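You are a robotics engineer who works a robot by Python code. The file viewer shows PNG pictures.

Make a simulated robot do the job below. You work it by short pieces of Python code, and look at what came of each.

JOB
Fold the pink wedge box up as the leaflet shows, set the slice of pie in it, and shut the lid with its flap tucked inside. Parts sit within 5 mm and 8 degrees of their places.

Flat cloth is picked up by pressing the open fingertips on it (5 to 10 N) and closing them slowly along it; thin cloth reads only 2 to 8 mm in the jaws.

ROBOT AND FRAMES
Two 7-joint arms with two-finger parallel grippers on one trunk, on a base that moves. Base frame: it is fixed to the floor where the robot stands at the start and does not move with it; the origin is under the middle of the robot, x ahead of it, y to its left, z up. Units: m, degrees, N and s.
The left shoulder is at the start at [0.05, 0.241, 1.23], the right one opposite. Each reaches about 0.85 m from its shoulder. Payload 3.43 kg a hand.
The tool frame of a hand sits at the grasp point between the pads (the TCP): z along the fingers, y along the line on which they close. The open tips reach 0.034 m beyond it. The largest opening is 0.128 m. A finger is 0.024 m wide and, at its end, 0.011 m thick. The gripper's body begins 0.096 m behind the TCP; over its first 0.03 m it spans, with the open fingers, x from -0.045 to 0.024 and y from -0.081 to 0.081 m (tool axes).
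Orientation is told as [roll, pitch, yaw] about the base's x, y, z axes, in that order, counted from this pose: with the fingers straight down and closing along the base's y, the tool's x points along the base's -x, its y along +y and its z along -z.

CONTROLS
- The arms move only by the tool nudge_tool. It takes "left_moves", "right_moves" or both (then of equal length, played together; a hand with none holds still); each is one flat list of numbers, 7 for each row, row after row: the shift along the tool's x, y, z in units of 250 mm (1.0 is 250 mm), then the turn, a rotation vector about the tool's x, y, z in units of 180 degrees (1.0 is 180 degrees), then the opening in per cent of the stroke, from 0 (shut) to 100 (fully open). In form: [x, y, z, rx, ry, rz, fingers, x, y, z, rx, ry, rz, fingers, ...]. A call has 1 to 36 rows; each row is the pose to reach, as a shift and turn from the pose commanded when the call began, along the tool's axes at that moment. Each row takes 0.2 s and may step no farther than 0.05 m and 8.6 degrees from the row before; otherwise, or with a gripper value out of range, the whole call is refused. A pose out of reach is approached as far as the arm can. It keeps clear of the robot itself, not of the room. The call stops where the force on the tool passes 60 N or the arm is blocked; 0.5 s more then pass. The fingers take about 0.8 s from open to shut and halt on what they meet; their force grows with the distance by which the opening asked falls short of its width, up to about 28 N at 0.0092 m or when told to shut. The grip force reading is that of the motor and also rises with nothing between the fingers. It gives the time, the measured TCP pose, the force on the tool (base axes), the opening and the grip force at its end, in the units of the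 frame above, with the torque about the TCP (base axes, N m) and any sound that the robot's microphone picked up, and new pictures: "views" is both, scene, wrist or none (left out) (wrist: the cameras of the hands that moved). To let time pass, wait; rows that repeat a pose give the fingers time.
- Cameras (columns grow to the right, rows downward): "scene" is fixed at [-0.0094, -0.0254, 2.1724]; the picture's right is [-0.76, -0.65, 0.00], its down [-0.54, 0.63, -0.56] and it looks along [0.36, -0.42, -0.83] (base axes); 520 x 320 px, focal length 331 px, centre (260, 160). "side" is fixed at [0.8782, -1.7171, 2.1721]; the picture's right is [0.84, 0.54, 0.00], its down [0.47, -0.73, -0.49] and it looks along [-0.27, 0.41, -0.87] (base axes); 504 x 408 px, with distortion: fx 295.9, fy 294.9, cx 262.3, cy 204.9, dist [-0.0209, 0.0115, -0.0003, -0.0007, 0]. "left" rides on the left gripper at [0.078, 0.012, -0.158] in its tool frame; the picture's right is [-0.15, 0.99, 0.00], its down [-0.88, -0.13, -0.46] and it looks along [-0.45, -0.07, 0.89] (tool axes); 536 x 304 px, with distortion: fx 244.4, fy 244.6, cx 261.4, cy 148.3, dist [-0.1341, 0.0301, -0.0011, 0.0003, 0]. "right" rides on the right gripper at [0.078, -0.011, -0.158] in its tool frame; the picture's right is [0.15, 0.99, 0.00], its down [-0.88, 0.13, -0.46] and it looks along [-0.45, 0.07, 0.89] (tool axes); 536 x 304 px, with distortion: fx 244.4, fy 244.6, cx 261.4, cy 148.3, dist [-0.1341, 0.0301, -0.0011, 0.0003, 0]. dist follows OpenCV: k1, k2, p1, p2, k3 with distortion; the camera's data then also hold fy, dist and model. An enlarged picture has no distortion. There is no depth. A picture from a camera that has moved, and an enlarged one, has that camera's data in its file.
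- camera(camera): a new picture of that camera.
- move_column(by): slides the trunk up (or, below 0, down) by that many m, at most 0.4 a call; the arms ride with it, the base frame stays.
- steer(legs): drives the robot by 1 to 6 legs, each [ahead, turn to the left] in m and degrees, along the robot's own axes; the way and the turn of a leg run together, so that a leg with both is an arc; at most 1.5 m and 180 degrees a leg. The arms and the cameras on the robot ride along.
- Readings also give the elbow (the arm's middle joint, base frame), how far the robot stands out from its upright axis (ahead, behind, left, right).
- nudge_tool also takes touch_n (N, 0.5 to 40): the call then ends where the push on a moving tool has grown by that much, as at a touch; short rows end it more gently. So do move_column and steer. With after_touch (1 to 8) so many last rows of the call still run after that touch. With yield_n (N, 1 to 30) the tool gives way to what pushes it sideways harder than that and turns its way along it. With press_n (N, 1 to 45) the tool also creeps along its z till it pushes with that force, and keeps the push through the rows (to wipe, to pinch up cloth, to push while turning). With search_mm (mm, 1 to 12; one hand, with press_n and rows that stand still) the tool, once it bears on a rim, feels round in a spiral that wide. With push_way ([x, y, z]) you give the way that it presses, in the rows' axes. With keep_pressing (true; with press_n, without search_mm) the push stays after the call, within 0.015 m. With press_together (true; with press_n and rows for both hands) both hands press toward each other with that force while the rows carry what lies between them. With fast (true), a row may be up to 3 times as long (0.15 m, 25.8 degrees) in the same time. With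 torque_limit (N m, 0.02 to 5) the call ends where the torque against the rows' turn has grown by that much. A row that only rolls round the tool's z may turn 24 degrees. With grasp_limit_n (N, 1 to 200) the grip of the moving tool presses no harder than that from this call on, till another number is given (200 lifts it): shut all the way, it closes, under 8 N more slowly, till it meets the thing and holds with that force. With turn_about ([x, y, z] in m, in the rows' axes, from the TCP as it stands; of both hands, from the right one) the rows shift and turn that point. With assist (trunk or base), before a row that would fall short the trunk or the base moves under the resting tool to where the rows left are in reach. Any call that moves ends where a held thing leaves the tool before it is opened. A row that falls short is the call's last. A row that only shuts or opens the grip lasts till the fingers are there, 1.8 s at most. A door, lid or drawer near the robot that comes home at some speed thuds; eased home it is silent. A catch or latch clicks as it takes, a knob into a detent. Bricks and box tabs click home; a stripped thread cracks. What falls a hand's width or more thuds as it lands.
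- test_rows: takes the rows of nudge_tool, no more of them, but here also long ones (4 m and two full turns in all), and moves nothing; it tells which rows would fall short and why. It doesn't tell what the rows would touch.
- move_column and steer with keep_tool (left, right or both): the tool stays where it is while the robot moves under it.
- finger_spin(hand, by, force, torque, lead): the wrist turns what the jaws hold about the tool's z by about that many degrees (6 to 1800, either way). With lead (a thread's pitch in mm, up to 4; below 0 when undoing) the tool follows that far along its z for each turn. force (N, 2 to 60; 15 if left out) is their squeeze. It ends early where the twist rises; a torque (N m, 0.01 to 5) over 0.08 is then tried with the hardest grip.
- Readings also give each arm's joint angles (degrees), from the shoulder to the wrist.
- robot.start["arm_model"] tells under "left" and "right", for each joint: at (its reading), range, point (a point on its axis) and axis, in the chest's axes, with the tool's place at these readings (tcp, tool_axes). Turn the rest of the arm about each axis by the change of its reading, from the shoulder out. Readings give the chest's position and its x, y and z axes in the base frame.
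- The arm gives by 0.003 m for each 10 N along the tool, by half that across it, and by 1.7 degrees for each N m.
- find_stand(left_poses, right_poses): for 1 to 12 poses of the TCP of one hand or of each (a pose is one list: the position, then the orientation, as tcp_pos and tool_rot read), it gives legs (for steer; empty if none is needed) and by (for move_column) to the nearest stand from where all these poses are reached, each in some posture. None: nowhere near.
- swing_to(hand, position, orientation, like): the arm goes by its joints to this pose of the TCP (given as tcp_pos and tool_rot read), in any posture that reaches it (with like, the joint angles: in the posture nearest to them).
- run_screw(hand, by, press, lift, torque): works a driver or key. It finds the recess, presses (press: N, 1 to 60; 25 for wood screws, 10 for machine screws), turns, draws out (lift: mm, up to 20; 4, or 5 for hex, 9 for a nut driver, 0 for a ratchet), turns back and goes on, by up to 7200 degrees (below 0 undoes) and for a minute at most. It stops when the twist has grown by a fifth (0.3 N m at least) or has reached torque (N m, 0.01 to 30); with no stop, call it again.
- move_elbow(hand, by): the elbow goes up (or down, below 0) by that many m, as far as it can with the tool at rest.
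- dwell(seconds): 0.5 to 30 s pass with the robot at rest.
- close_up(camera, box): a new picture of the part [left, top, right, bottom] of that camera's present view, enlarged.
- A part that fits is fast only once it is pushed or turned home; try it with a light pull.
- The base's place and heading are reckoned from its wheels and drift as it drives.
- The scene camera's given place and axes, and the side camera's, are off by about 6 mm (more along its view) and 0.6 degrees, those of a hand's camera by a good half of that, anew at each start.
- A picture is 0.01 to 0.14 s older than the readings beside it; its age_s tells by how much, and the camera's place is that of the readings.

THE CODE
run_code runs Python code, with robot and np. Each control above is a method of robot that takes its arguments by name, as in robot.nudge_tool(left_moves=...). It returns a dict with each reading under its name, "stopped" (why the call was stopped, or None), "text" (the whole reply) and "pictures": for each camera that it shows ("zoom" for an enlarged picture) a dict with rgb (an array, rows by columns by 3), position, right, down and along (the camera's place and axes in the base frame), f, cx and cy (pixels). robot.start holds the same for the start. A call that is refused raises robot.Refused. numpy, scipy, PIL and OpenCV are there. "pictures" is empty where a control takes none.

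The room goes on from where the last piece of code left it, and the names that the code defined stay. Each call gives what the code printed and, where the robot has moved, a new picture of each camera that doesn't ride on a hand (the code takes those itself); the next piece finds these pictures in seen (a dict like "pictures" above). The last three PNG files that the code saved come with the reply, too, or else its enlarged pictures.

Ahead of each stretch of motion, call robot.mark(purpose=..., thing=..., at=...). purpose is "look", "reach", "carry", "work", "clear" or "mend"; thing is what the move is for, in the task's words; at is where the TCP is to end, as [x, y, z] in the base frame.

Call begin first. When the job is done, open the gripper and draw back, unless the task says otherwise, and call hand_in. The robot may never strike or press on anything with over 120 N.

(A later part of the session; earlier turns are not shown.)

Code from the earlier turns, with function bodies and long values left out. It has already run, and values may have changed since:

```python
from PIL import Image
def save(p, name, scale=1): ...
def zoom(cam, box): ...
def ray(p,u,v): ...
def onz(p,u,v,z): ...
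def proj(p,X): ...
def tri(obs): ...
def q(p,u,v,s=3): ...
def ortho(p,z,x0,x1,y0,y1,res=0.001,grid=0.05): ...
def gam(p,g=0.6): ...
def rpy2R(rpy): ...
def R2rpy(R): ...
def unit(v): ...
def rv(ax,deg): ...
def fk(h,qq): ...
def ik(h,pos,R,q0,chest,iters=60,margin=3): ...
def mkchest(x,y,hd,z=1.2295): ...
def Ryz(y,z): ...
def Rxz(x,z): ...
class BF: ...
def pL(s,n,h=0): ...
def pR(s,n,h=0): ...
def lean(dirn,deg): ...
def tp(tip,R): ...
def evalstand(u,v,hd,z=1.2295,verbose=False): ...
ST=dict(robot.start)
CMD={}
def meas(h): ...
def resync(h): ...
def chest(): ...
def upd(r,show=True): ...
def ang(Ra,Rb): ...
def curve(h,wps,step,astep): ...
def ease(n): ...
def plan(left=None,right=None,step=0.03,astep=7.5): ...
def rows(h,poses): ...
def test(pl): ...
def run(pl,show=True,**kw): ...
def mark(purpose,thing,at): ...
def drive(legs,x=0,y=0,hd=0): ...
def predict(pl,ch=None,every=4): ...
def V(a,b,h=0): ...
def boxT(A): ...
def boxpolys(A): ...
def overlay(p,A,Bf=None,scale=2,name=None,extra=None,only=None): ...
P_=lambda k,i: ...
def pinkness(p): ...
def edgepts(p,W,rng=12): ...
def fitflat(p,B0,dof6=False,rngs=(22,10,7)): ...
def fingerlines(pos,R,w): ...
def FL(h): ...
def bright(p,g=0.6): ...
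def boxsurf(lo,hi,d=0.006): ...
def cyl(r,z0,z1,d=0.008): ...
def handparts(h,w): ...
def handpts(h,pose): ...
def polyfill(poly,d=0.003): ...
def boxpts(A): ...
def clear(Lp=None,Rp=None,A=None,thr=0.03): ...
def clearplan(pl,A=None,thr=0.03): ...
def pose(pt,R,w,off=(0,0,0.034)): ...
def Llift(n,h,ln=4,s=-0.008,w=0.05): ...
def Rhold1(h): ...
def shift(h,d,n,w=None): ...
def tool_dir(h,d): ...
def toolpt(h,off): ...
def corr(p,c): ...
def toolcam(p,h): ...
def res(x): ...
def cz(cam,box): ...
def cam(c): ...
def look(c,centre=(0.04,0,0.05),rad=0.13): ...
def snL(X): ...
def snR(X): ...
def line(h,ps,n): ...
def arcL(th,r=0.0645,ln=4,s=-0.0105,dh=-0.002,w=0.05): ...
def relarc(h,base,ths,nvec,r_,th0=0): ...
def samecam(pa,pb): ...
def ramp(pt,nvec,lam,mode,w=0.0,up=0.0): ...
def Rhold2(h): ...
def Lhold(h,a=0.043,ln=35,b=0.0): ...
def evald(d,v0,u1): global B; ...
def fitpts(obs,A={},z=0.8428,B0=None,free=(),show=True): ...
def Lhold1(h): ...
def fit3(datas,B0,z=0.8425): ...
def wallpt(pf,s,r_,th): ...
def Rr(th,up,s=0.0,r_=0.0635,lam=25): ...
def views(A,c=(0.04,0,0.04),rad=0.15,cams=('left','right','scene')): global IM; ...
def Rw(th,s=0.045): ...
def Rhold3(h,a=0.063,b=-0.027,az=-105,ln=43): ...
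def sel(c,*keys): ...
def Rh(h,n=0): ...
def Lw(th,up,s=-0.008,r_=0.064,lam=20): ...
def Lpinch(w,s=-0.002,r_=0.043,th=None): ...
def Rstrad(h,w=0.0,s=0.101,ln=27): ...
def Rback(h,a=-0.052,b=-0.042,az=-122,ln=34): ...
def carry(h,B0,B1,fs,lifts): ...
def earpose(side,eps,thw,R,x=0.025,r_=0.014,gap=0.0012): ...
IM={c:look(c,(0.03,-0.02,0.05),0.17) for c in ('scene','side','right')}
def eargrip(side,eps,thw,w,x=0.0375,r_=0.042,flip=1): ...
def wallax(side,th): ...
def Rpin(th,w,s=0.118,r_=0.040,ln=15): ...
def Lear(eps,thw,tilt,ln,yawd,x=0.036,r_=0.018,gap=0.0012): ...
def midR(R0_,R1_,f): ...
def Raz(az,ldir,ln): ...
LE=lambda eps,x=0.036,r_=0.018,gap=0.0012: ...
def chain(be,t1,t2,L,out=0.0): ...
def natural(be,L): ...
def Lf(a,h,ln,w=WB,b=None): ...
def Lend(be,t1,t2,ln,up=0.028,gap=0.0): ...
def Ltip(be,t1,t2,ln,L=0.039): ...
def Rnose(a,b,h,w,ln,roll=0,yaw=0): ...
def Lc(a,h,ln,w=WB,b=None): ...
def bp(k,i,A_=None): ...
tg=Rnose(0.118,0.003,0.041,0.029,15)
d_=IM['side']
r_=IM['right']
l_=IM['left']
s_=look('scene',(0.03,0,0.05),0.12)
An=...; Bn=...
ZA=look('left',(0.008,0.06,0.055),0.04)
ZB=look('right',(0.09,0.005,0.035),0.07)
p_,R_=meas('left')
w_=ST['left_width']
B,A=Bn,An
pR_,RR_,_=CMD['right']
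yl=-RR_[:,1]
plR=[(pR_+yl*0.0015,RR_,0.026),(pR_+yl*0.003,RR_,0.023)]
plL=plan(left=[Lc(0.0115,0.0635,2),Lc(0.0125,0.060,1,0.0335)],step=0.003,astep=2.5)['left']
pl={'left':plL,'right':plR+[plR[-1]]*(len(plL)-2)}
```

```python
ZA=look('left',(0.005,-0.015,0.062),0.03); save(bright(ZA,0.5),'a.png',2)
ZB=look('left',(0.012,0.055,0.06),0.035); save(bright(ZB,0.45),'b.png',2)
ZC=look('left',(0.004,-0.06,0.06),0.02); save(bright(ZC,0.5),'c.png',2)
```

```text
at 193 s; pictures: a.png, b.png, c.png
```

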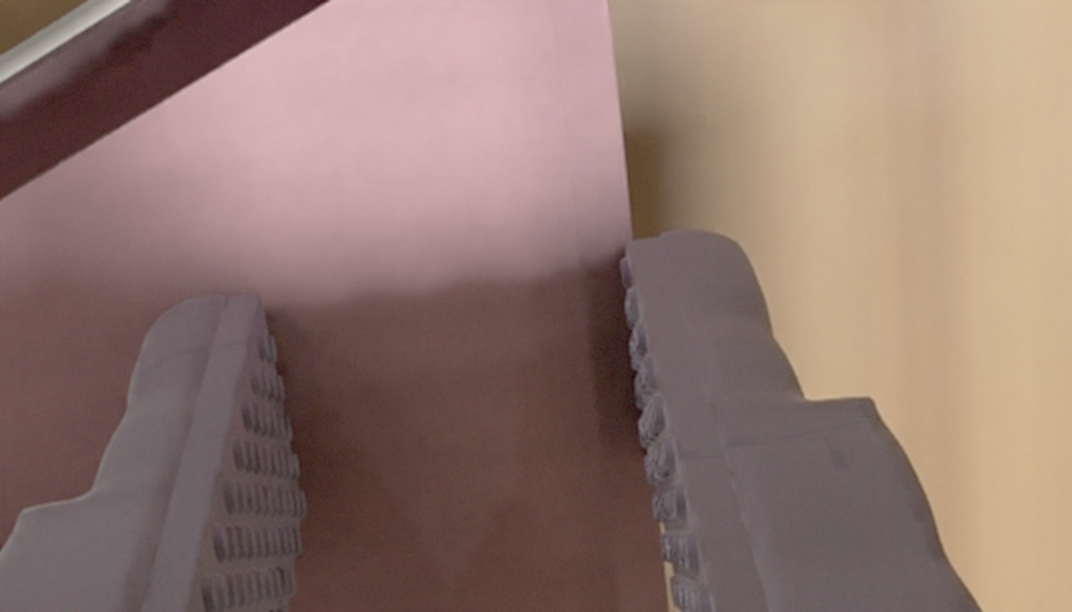

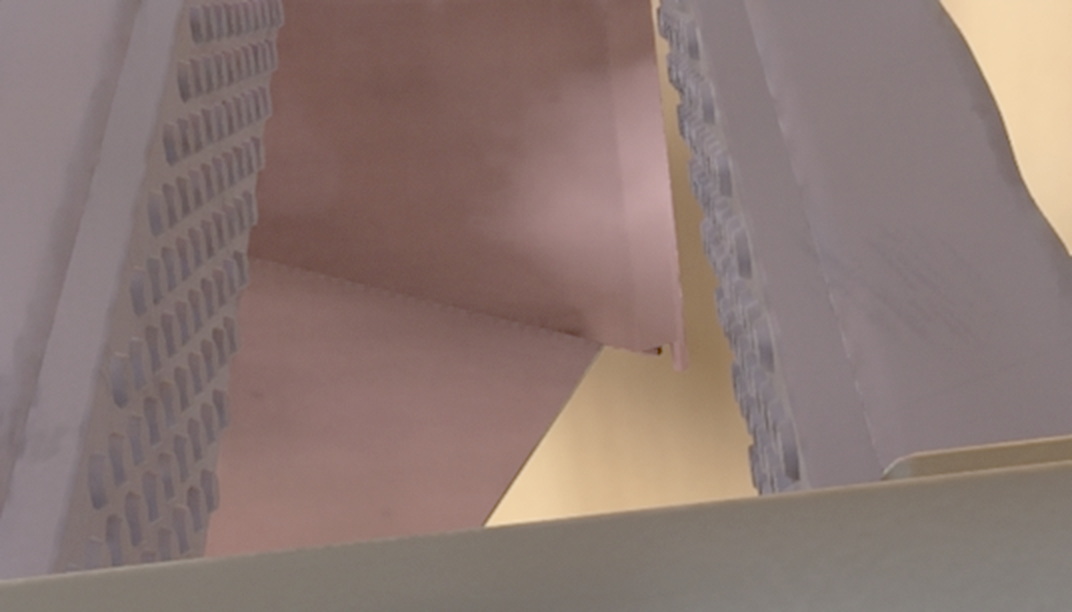

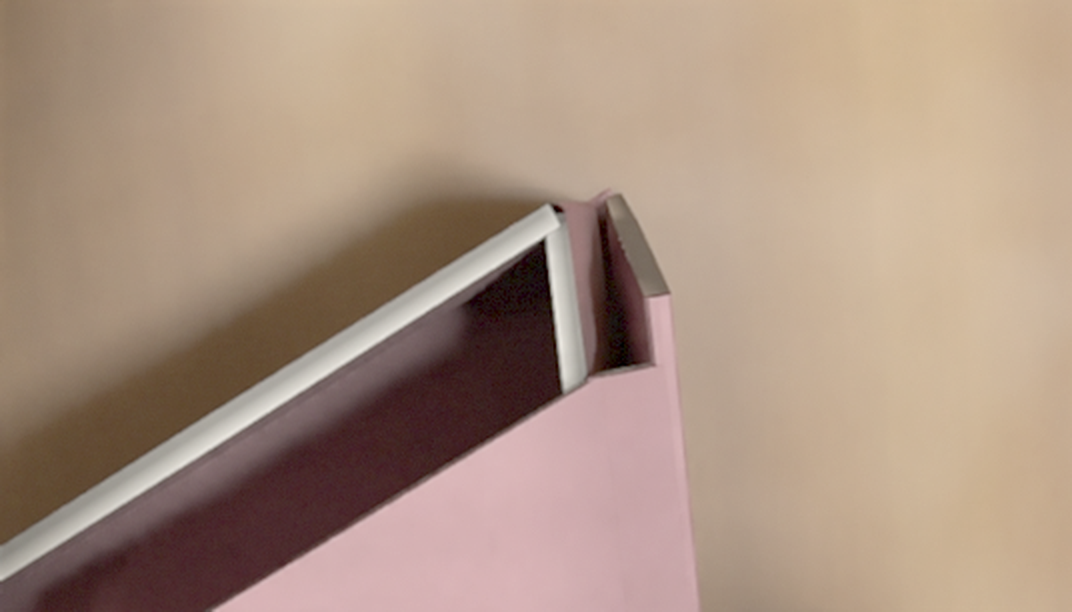

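```python
pR_,RR_,_=CMD['right']
run({'left':[Lc(0.0125,0.0645,2,0.0335),Lc(0.0125,0.0645,2,0.041)],'right':[(pR_+yl*0.0015,RR_,0.0198)]*2})
pl=plan(left=[Lc(0.0125,0.057,1,0.041),Lc(0.0125,0.046,0,0.036),Lc(0.0105,0.034,0,0.029)],step=0.004)
r=run(pl,touch_n=5)
A.update(wR=88,top=80,back=89,**{'in':62})
views(A,c=(0.05,0.0,0.04),rad=0.09,cams=('left','right','side'))
```

```text
>> left joints allow a turn about the tool's z of: [310.0, -40.0]
>> right joints allow a turn about the tool's z of: [280.0, -60.0]
>> stops so far: 1
l tip(box mm) [13.9 -9.9 64.9] err [ 1.6 -0.3  0.4] F(box) [-0.2  0.1  0.5] M [-0.01  0.02 -0.01] w 0.0413 0.1 q [ 71.   1. -76.  80.  68. -99. 134.] elb [0.33 0.08 1.14]
r tip(box mm) [134.6  -4.1  38.8] err [1.  0.5 0.9] F(box) [-0.1 -0.4 -0.1] M [-0.01  0.01  0.01] w 0.0176 0.1 q [  74.   14.  -73.   48.   84.  -94. -110.] elb [ 0.51 -0.41  1.15]
t 193.7 elbow-wall 0.122 chest z 1.2277 stopped None
>> left joints allow a turn about the tool's z of: [300.0, -50.0]
>> stops so far: 1
>> stopped in row 10 (left hand): the force on the tool changed by as much as was asked; the commanded pose now lies on the row's line, as far along as the tool got
l tip(box mm) [12.9 -9.8 39.7] err [0. 0. 0.] F(box) [-1.7 -0.7 -0.2] M [-0.    0.06 -0.04] w 0.0291 2.5 q [ 69.   0. -77.  77.  67. -98. 132.] elb [0.33 0.07 1.12]
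r tip(box mm) [135.2  -4.5  36.9] err [ 1.4  0.  -1. ] F(box) [3.6 0.6 0. ] M [-0.01 -0.07  0.01] w 0.0201 0.4 q [  74.   14.  -73.   48.   84.  -94. -110.] elb [ 0.51 -0.42  1.15]
t 196.1 elbow-wall 0.13 chest z 1.2277 stopped stopped in row 10 (left hand): the force on the tool changed by as much as was asked; the commanded pose now lies on the row's line, as far along as the tool got
at 196 s; pictures: scene, side, a.png, b.png, c.png
```

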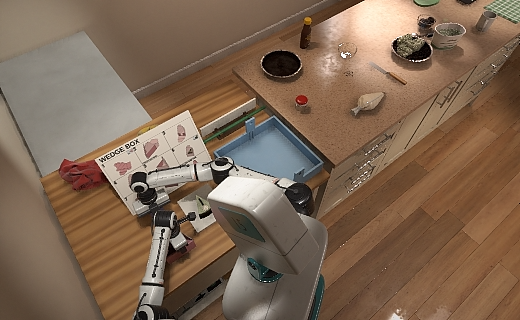

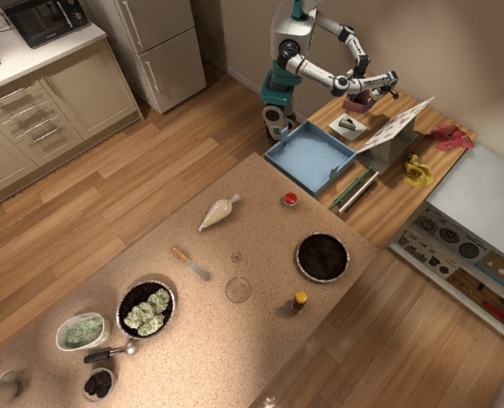

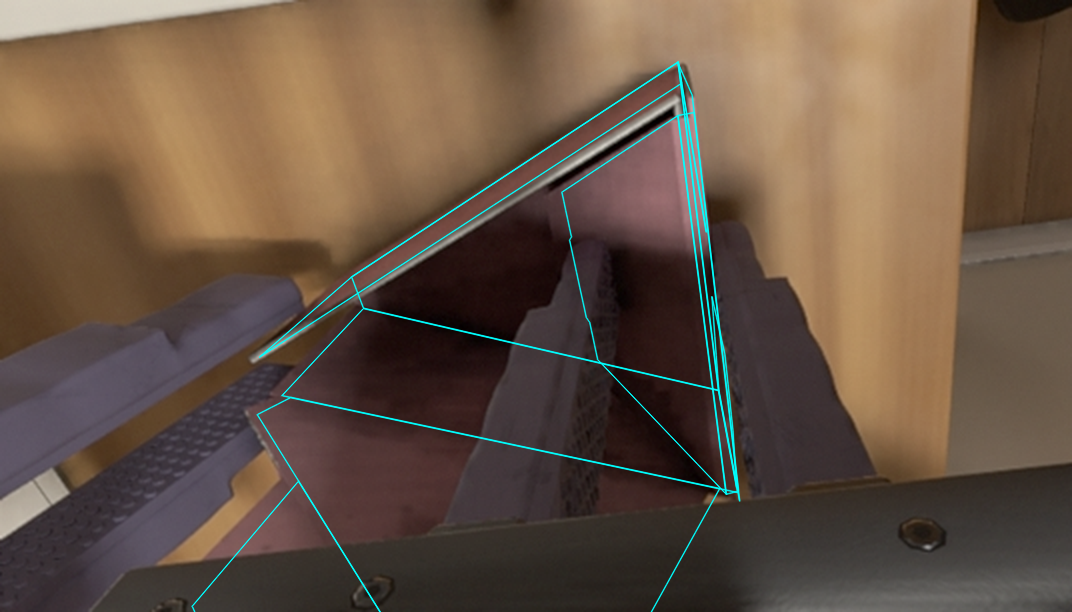

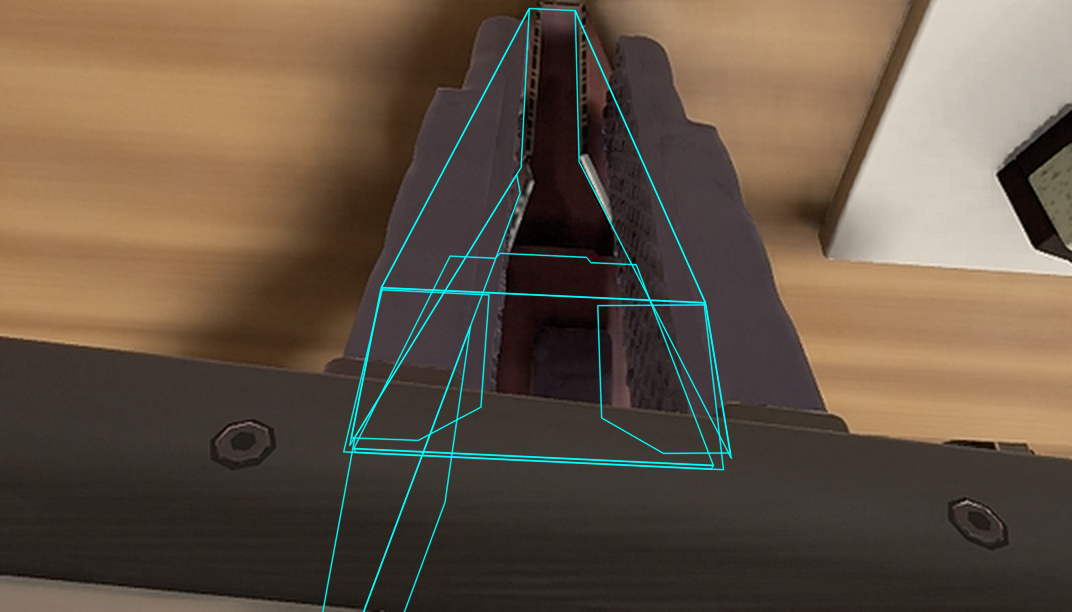

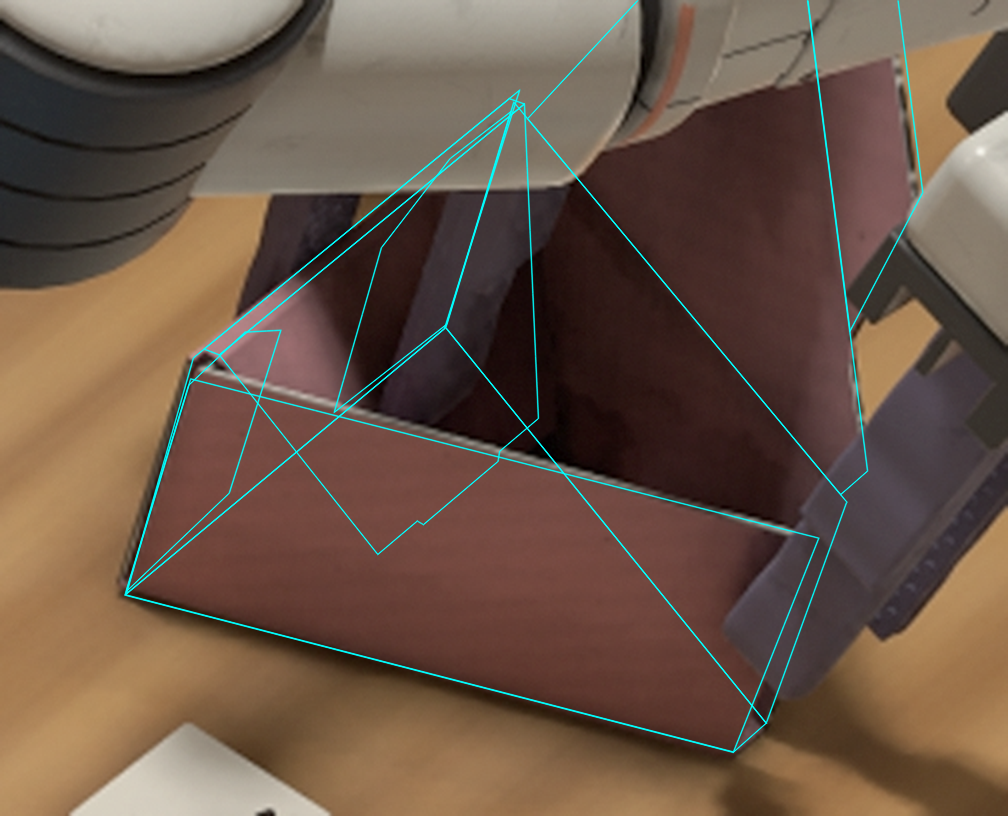

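```python
CMD['left']=(CMD['left'][0],CMD['left'][1],0.029)
pl={'left':[Lc(0.011,0.038,0,0.029),Lc(0.0102,0.033,0,0.029),Lc(0.009,0.027,0,0.0255),Lc(0.0075,0.021,0,0.0222),Lc(0.006,0.016,0,0.019),Lc(0.0055,0.013,0,0.019)]}
clearplan(pl,dict(A,top=95,**{'in':70}),0.02)
r=run(pl,touch_n=9)
A.update(wR=90,wL=91,lid=0,top=100,back=89,**{'in':68})
views(A,c=(0.04,0.0,0.04),rad=0.085,cams=('left','right','side'))
```

```text
{'Lf+-eR': (2, 0), 'Lf+-eL': (17, 0), 'Lf+-back': (2, 0), 'Lf+-top': (2, 0), 'Lf+-in': (6, 0), 'Lf--in': (0, 4), 'Lbody-lid': (16, 5), 'Lbody-flap': (14, 0), 'Rf+-wR': (2, 0), 'Rf+-wL': (18, 0), 'Rf+-lid': (18, 0), 'Rf--wR': (13, 0), 'Rf--wL': (1, 0), 'Rf--lid': (3, 0), 'Lf--top': (12, 5), 'Lf--eR': (16, 5), 'Lf--back': (15, 5), 'Lf+-table': (15, 5), 'Lf+-tabletop': (15, 5), 'Lf+-base': (14, 5), 'Lf--table': (15, 5), 'Lf--tabletop': (15, 5), 'Lf--base': (13, 5)}
>> left joints allow a turn about the tool's z of: [300.0, -60.0]
>> stops so far: 1
l tip(box mm) [  7.8 -11.   18.2] err [ 2.  -1.4  5.2] F(box) [-1.7 -0.2  6.5] M [-0.01 -0.   -0.1 ] w 0.0196 3.0 q [ 67.   1. -78.  78.  65. -95. 132.] elb [0.32 0.07 1.11]
r tip(box mm) [133.7  -4.3  38.8] err [0.  0.5 0.9] F(box) [ 1.   1.2 -1.6] M [ 0.01 -0.08 -0.04] w 0.0201 0.9 q [  74.   14.  -73.   48.   84.  -94. -110.] elb [ 0.51 -0.42  1.15]
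t 197.7 elbow-wall 0.132 chest z 1.2285 stopped None
at 198 s; pictures: scene, side, a.png, b.png, c.png
```

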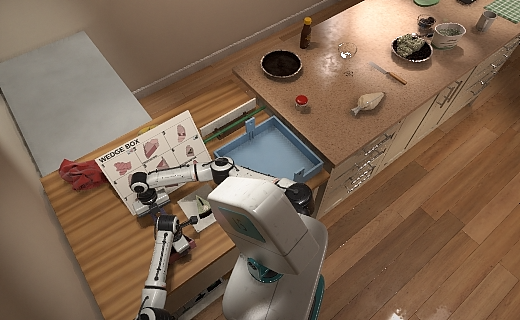

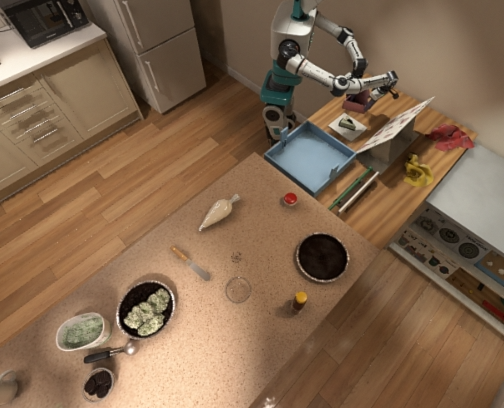

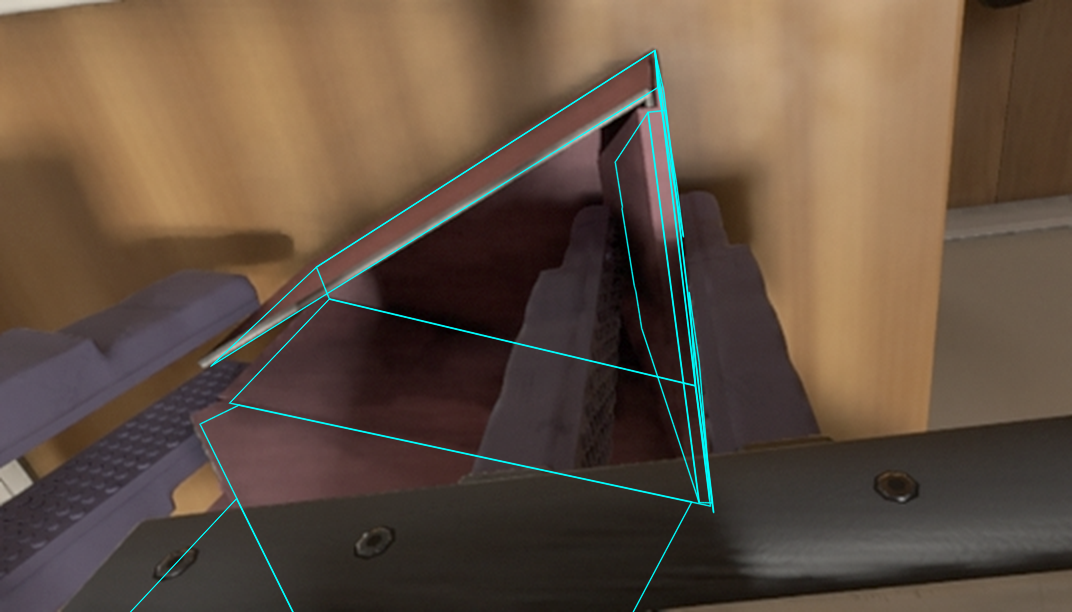

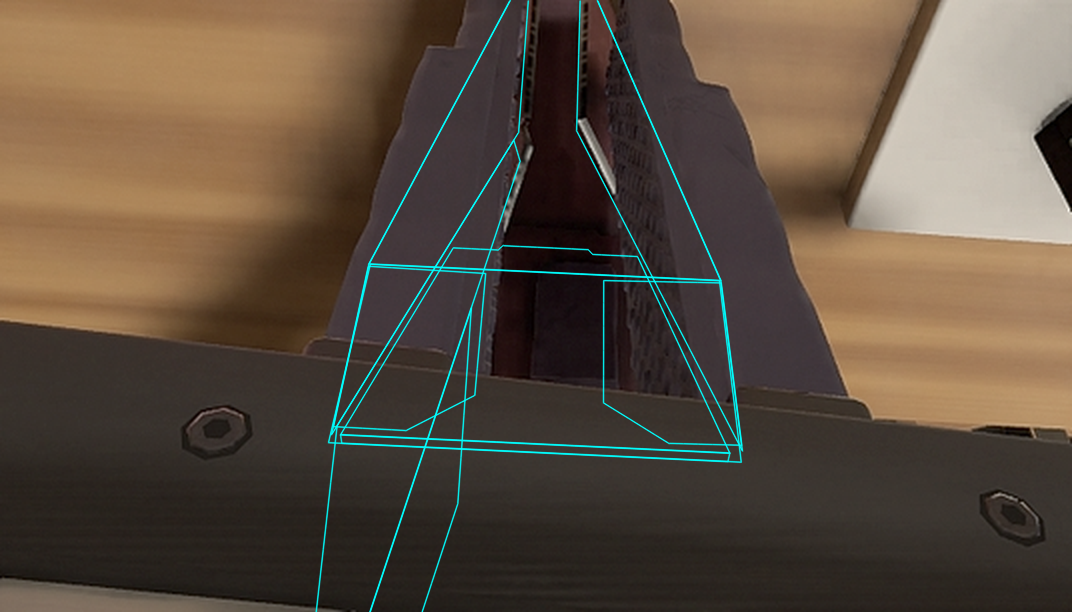

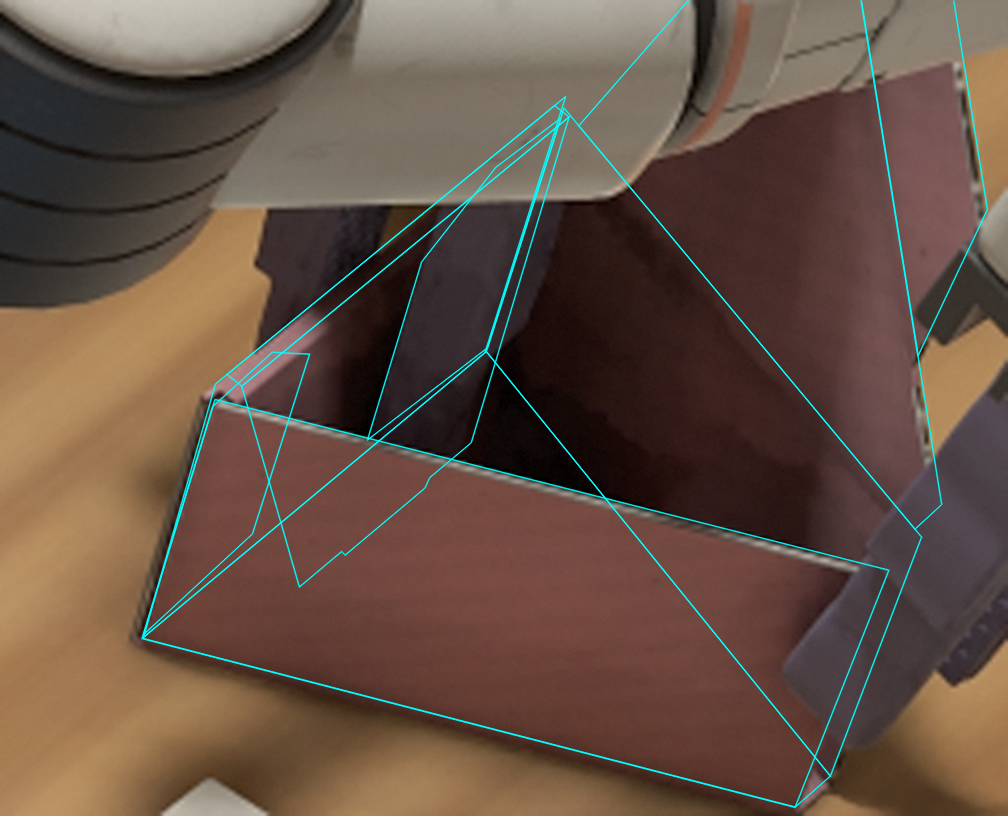

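```python
pl={'left':[Lc(0.005,0.0165,0,0.019),Lc(0.004,0.0175,0,0.0155),Lc(0.0022,0.018,0,0.012),Lc(0.0003,0.018,0,0.0),Lc(0.0003,0.018,0,0.0),Lc(0.0003,0.018,0,0.0),Lc(0.0003,0.018,0,0.0)]}
mark('work','tab of the back wall',pl['left'][-1][0])
r=run(pl,grasp_limit_n=16)
A.update(top=95,back=90,**{'in':85})
views(A,c=(0.03,0.0,0.04),rad=0.085,cams=('left','right','side'))
save(bright(IM['left'],0.5),'a.png',2); save(bright(IM['right'],0.4),'b.png',2)
```

```text
>> left joints allow a turn about the tool's z of: [310.0, -40.0]
>> stops so far: 1
l tip(box mm) [  0.  -10.7  18.3] err [-0.3 -0.7  0.3] F(box) [-1.5 -2.2  0.4] M [-0.05  0.1  -0.18] w 0.0063 15.0 q [ 67.   2. -78.  80.  65. -96. 133.] elb [0.32 0.08 1.11]
r tip(box mm) [136.2  -4.3  37.7] err [ 2.4  0.  -0.2] F(box) [2.4 1.2 0.5] M [ 0.05 -0.02 -0.05] w 0.0203 1.0 q [  74.   14.  -73.   48.   84.  -94. -110.] elb [ 0.5  -0.42  1.16]
t 199.6 elbow-wall 0.128 chest z 1.2283 stopped None
at 200 s; pictures: scene, side, c.png, a.png, b.png
```

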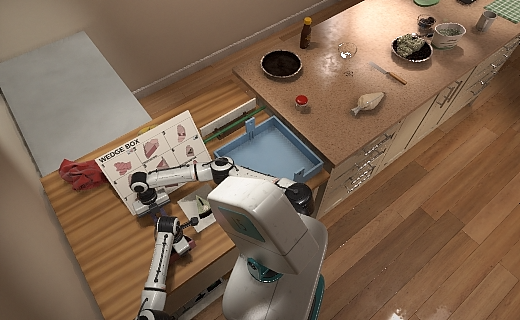

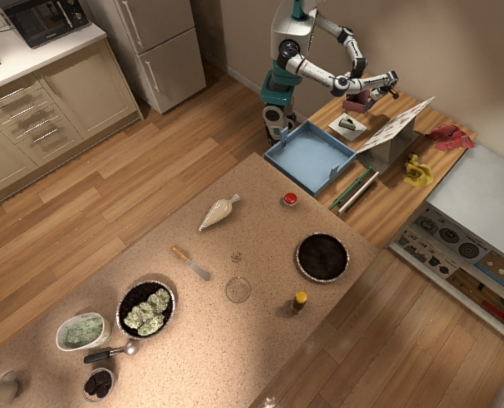

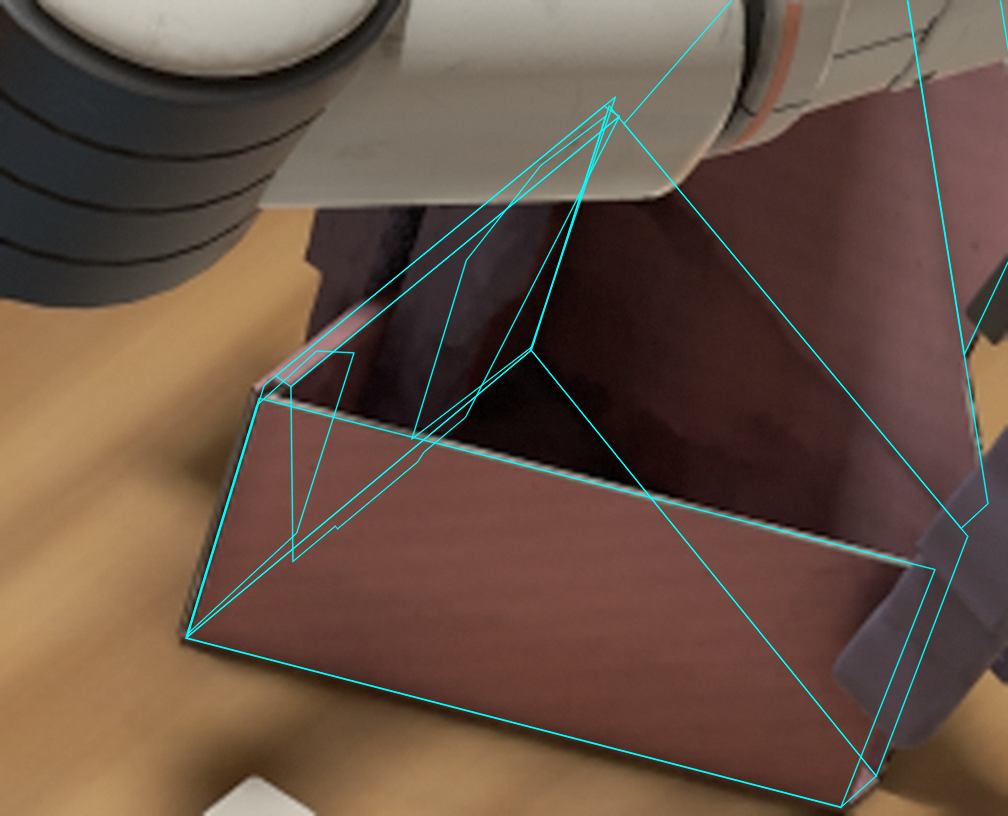

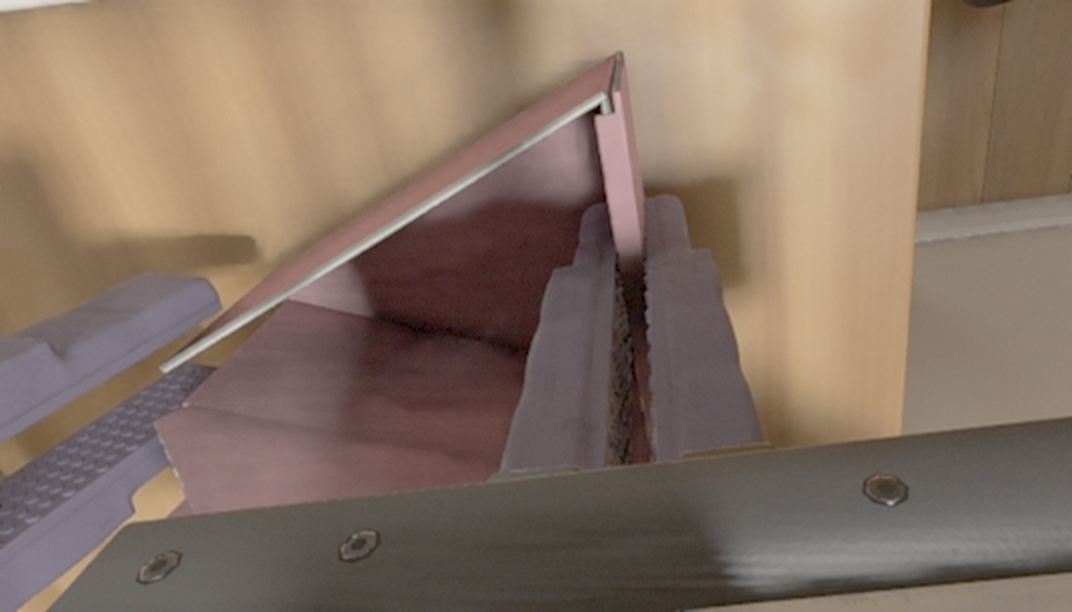

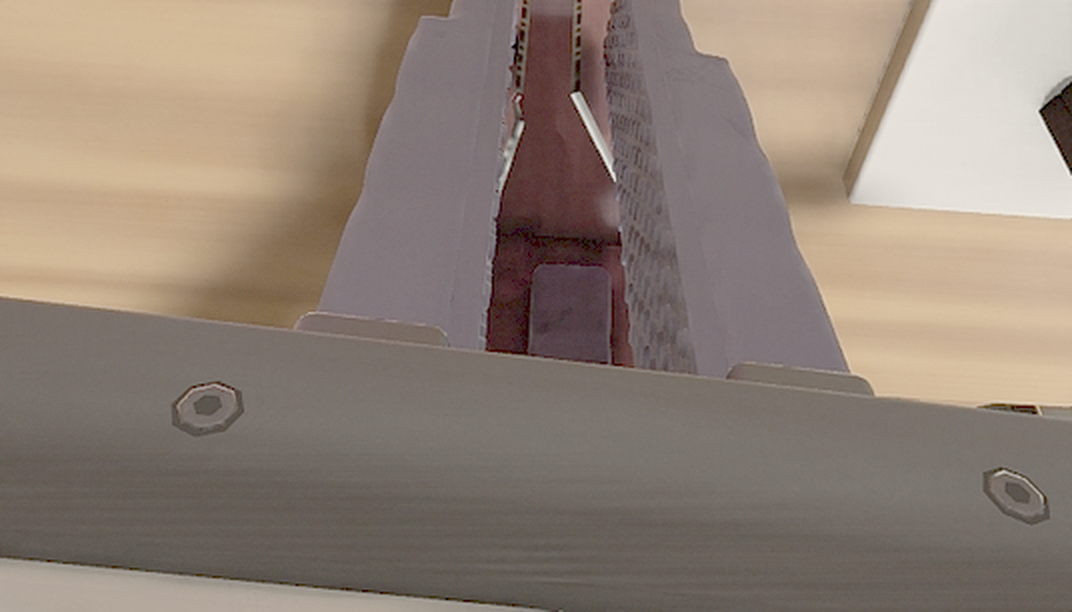

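```python
print(r['text']); print([k for k in r])
ZA=look('right',(0.004,0.0,0.003),0.02)
acc=[look('right',(0.004,0.0,0.003),0.02)['rgb'].astype(float) for _ in range(6)]
im=np.mean(acc,0); im=np.clip(im/60,0,1)**0.7*255; Image.fromarray(im.astype(np.uint8)).resize((1072,608),Image.LANCZOS).save('a.png')
ZB=look('left',(0.003,-0.058,0.06),0.016); save(bright(ZB,0.6),'b.png',2)
ZC=look('side',(0.003,-0.05,0.05),0.04); save(bright(ZC,0.6),'c.png',2)
```

```text
time: 199.6
left_tcp_pos: [0.5092, -0.1522, 0.8948]
left_tool_rot: [0.1, -0.1, 79.0]
left_force: [-1.9, -1.9, 0.4]
left_mean force: [-1.27, -0.42, 0.6]
left_moment: [-0.03, 0.11, -0.18]
left_width: 0.0063
left_finger_force: 15.0
left_joint angles: [66.6, 1.9, -78.0, 79.6, 64.9, -95.9, 133.1]
left_elbow: [0.3186, 0.079, 1.1095]
right_tcp_pos: [0.6521, -0.1747, 0.9131]
right_tool_rot: [0.1, -14.5, 162.2]
right_force: [2.6, 0.7, 0.5]
right_mean force: [0.89, 0.89, 0.22]
right_moment: [0.04, -0.03, -0.05]
right_width: 0.0203
right_finger_force: 1.0
right_joint angles: [74.5, 14.3, -73.4, 48.5, 84.1, -94.4, -109.9]
right_elbow: [0.5048, -0.4162, 1.1552]
left joints allow a turn about the tool's z of: [310.0, -40.0]
trunk travel left (down, up): [-0.4, 0.001]
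robot x, y, heading: [0.0809, -0.2531, 19.8]
stands out: [0.687, 0.28, 0.296, 0.369]
chest position: [0.0823, -0.2513, 1.2283]
chest axes: [[0.9411, 0.3381, 0.0], [-0.3381, 0.9411, 0.0], [0.0, 0.0, 1.0]]
stops so far: 1
['stopped', 'text', 'time', 'left_tcp_pos', 'left_tool_rot', 'left_force', 'left_mean force', 'left_moment', 'left_width', 'left_finger_force', 'left_joint angles', 'left_elbow', 'right_tcp_pos', 'right_tool_rot', 'right_force', 'right_mean force', 'right_moment', 'right_width', 'right_finger_force', 'right_joint angles', 'right_elbow', "left joints allow a turn about the tool's z of", 'trunk travel left (down, up)', 'robot x, y, heading', 'stands out', 'chest position', 'chest axes', 'stops so far', 'pictures']
at 200 s; pictures: a.png, b.png, c.png
```

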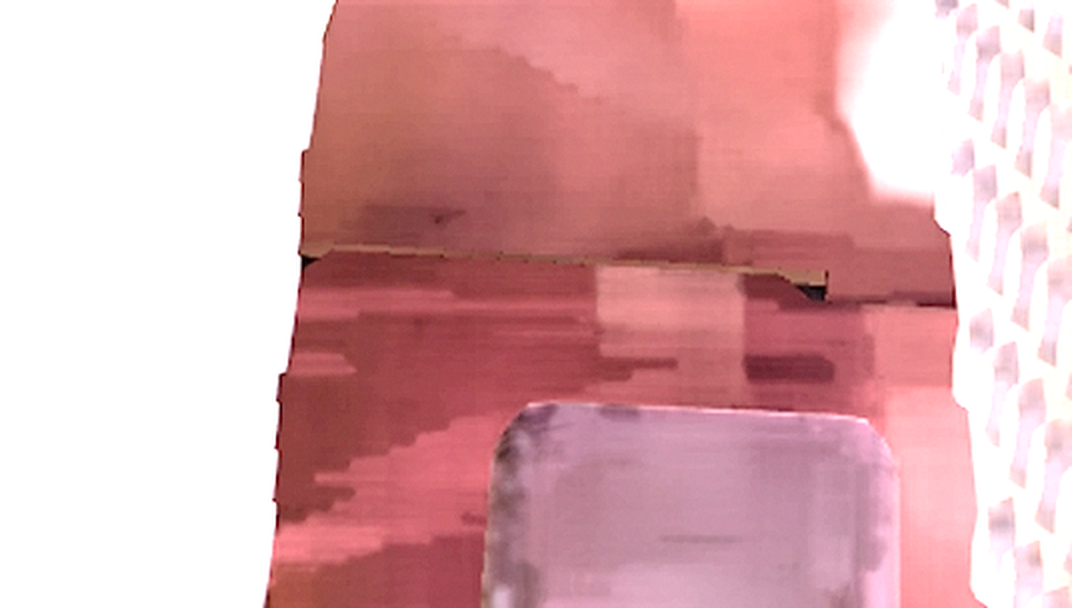

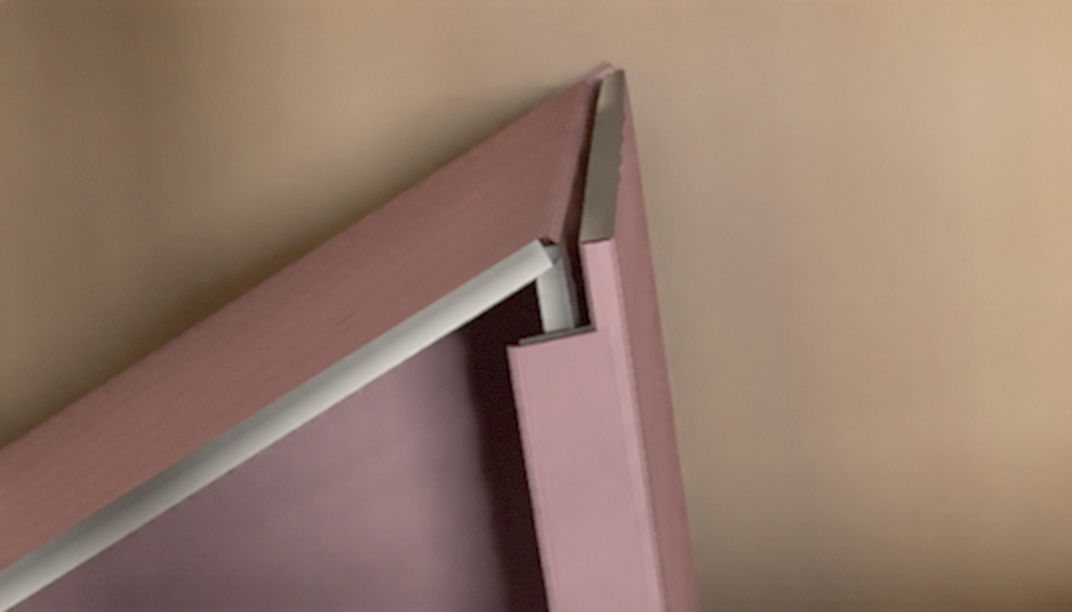

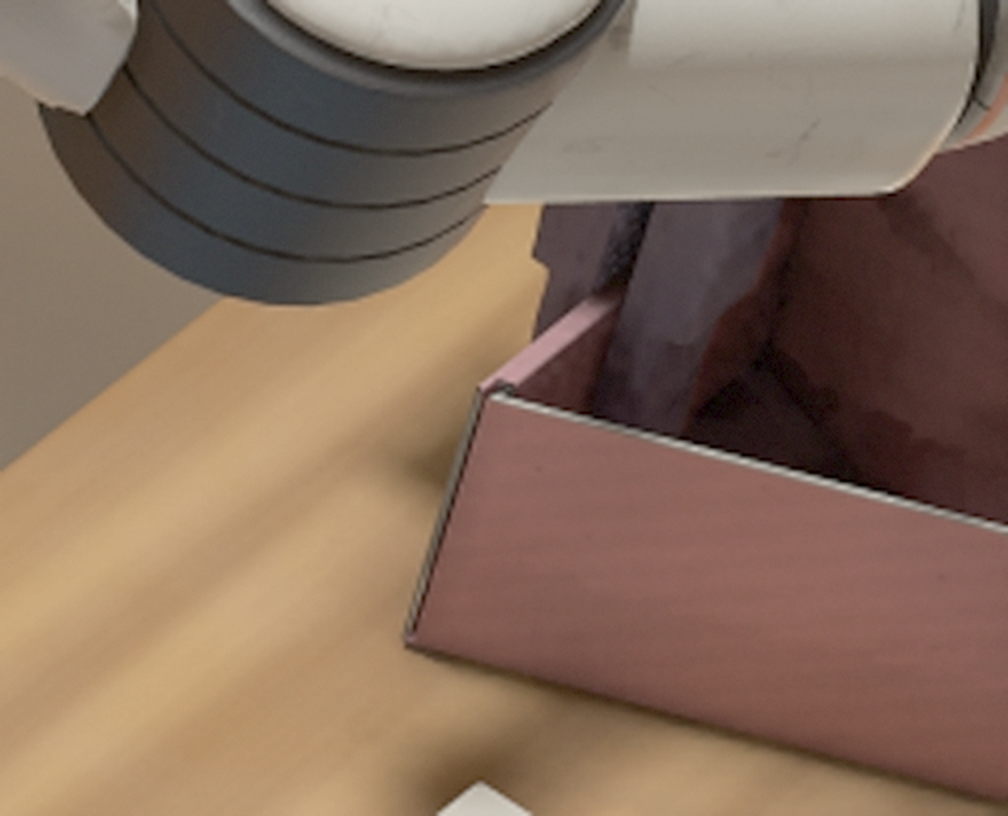

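```python
r=run({'left':[Lc(0.002,0.018,0,0.014)]*4})
def tabview(name):
    acc=[look('right',(0.004,0.0,0.003),0.02)['rgb'].astype(float) for _ in range(4)]
    im=np.mean(acc,0); im=np.clip(im/70,0,1)**0.7*255; Image.fromarray(im.astype(np.uint8)).resize((1072,608),Image.LANCZOS).save(name)
tabview('a.png')
ZB=look('left',(0.005,-0.035,0.04),0.04); save(bright(ZB,0.5),'b.png',2)
```

```text
>> left joints allow a turn about the tool's z of: [310.0, -40.0]
>> stops so far: 1
l tip(box mm) [  2.5 -11.2  17.7] err [ 0.2 -1.4 -0.3] F(box) [-2.1 -1.  -0.7] M [ 0.   -0.01 -0.09] w 0.0121 2.1 q [ 67.   2. -78.  79.  64. -96. 134.] elb [0.32 0.08 1.11]
r tip(box mm) [136.   -4.6  37.5] err [ 2.2 -0.2 -0.4] F(box) [2.7 0.2 0.2] M [-0.   -0.09 -0.06] w 0.0201 0.8 q [  74.   14.  -73.   48.   84.  -94. -110.] elb [ 0.51 -0.41  1.15]
t 200.8 elbow-wall 0.127 chest z 1.2283 stopped None
at 201 s; pictures: scene, side, a.png, b.png
```

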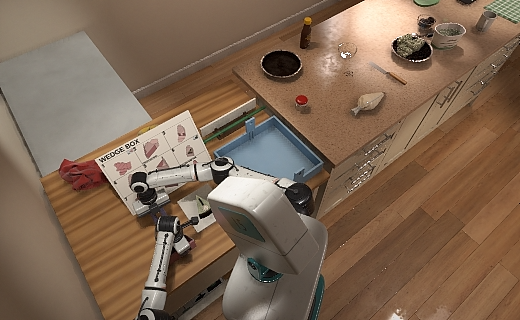

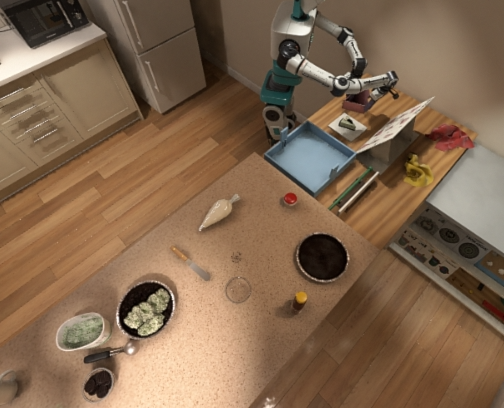

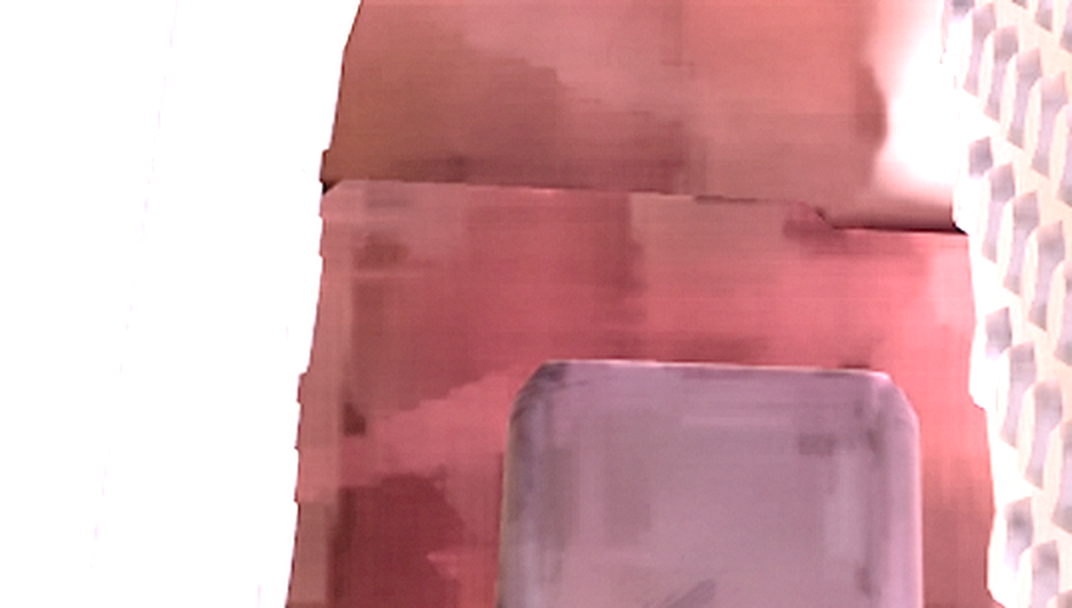

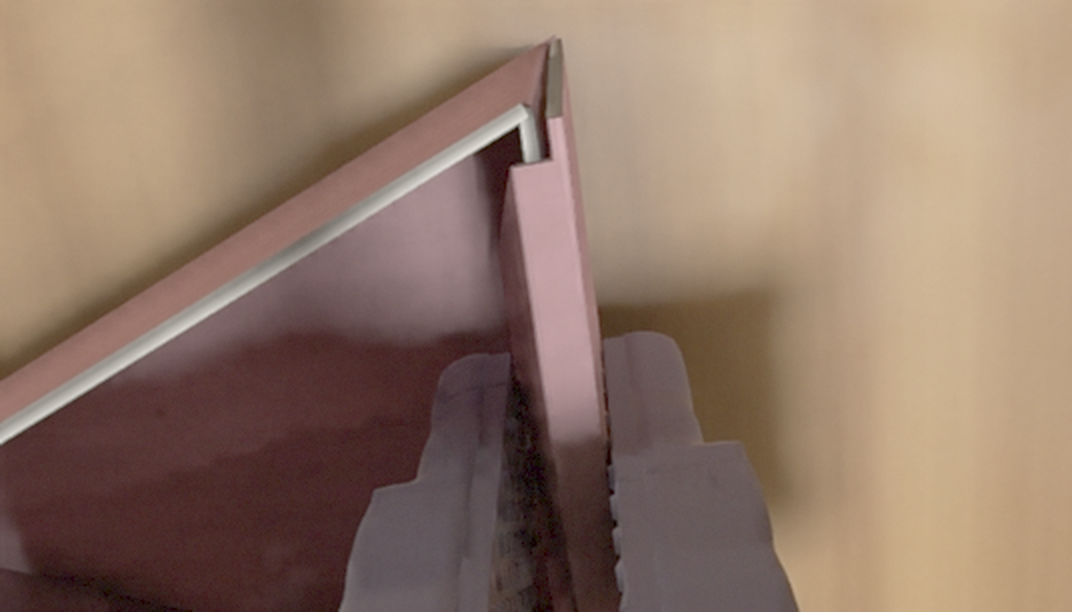

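```python
mark('work','tab of the back wall',Lc(0.0,0.009,0,0.0)[0])
r=run({'left':[Lc(0.0,0.019,0,0.0)]*4},grasp_limit_n=8)
tabview('a.png')
r=run({'left':[Lc(0.0,0.019-0.002*i,0,0.0) for i in range(1,6)]+[Lc(0.0,0.009,0,0.0)]})
tabview('b.png')
ZB=look('left',(0.003,-0.058,0.06),0.016); save(bright(ZB,0.6),'c.png',2)
```

```text
>> left joints allow a turn about the tool's z of: [310.0, -40.0]
>> stops so far: 1
l tip(box mm) [  0.2 -11.2  19.3] err [-0.  -1.3  0.3] F(box) [-2.8 -0.3  0. ] M [-0.04  0.16 -0.11] w 0.0067 6.2 q [ 67.   2. -78.  80.  65. -96. 134.] elb [0.32 0.08 1.11]
r tip(box mm) [136.1  -4.5  37.6] err [ 2.3 -0.2 -0.3] F(box) [2.1 0.5 0.8] M [ 0.02 -0.06 -0.05] w 0.0201 1.0 q [  74.   14.  -73.   48.   84.  -94. -110.] elb [ 0.51 -0.41  1.15]
t 202.6 elbow-wall 0.125 chest z 1.2283 stopped None
>> left joints allow a turn about the tool's z of: [310.0, -60.0]
>> heard: click
>> stops so far: 1
l tip(box mm) [  0.5 -10.9  15.2] err [ 0.3 -1.1  6.2] F(box) [-3.1  0.3  9.1] M [-0.01  0.06 -0.11] w 0.0066 6.3 q [ 66.   2. -78.  79.  64. -96. 133.] elb [0.32 0.08 1.11]
r tip(box mm) [135.8  -4.6  37.8] err [ 1.9 -0.2 -0.1] F(box) [2.3 0.8 0.1] M [ 0.02 -0.06 -0.02] w 0.0201 0.8 q [  74.   14.  -73.   48.   84.  -94. -110.] elb [ 0.51 -0.42  1.15]
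t 204.2 elbow-wall 0.127 chest z 1.2301 stopped None
at 204 s; pictures: scene, side, a.png, b.png, c.png
```

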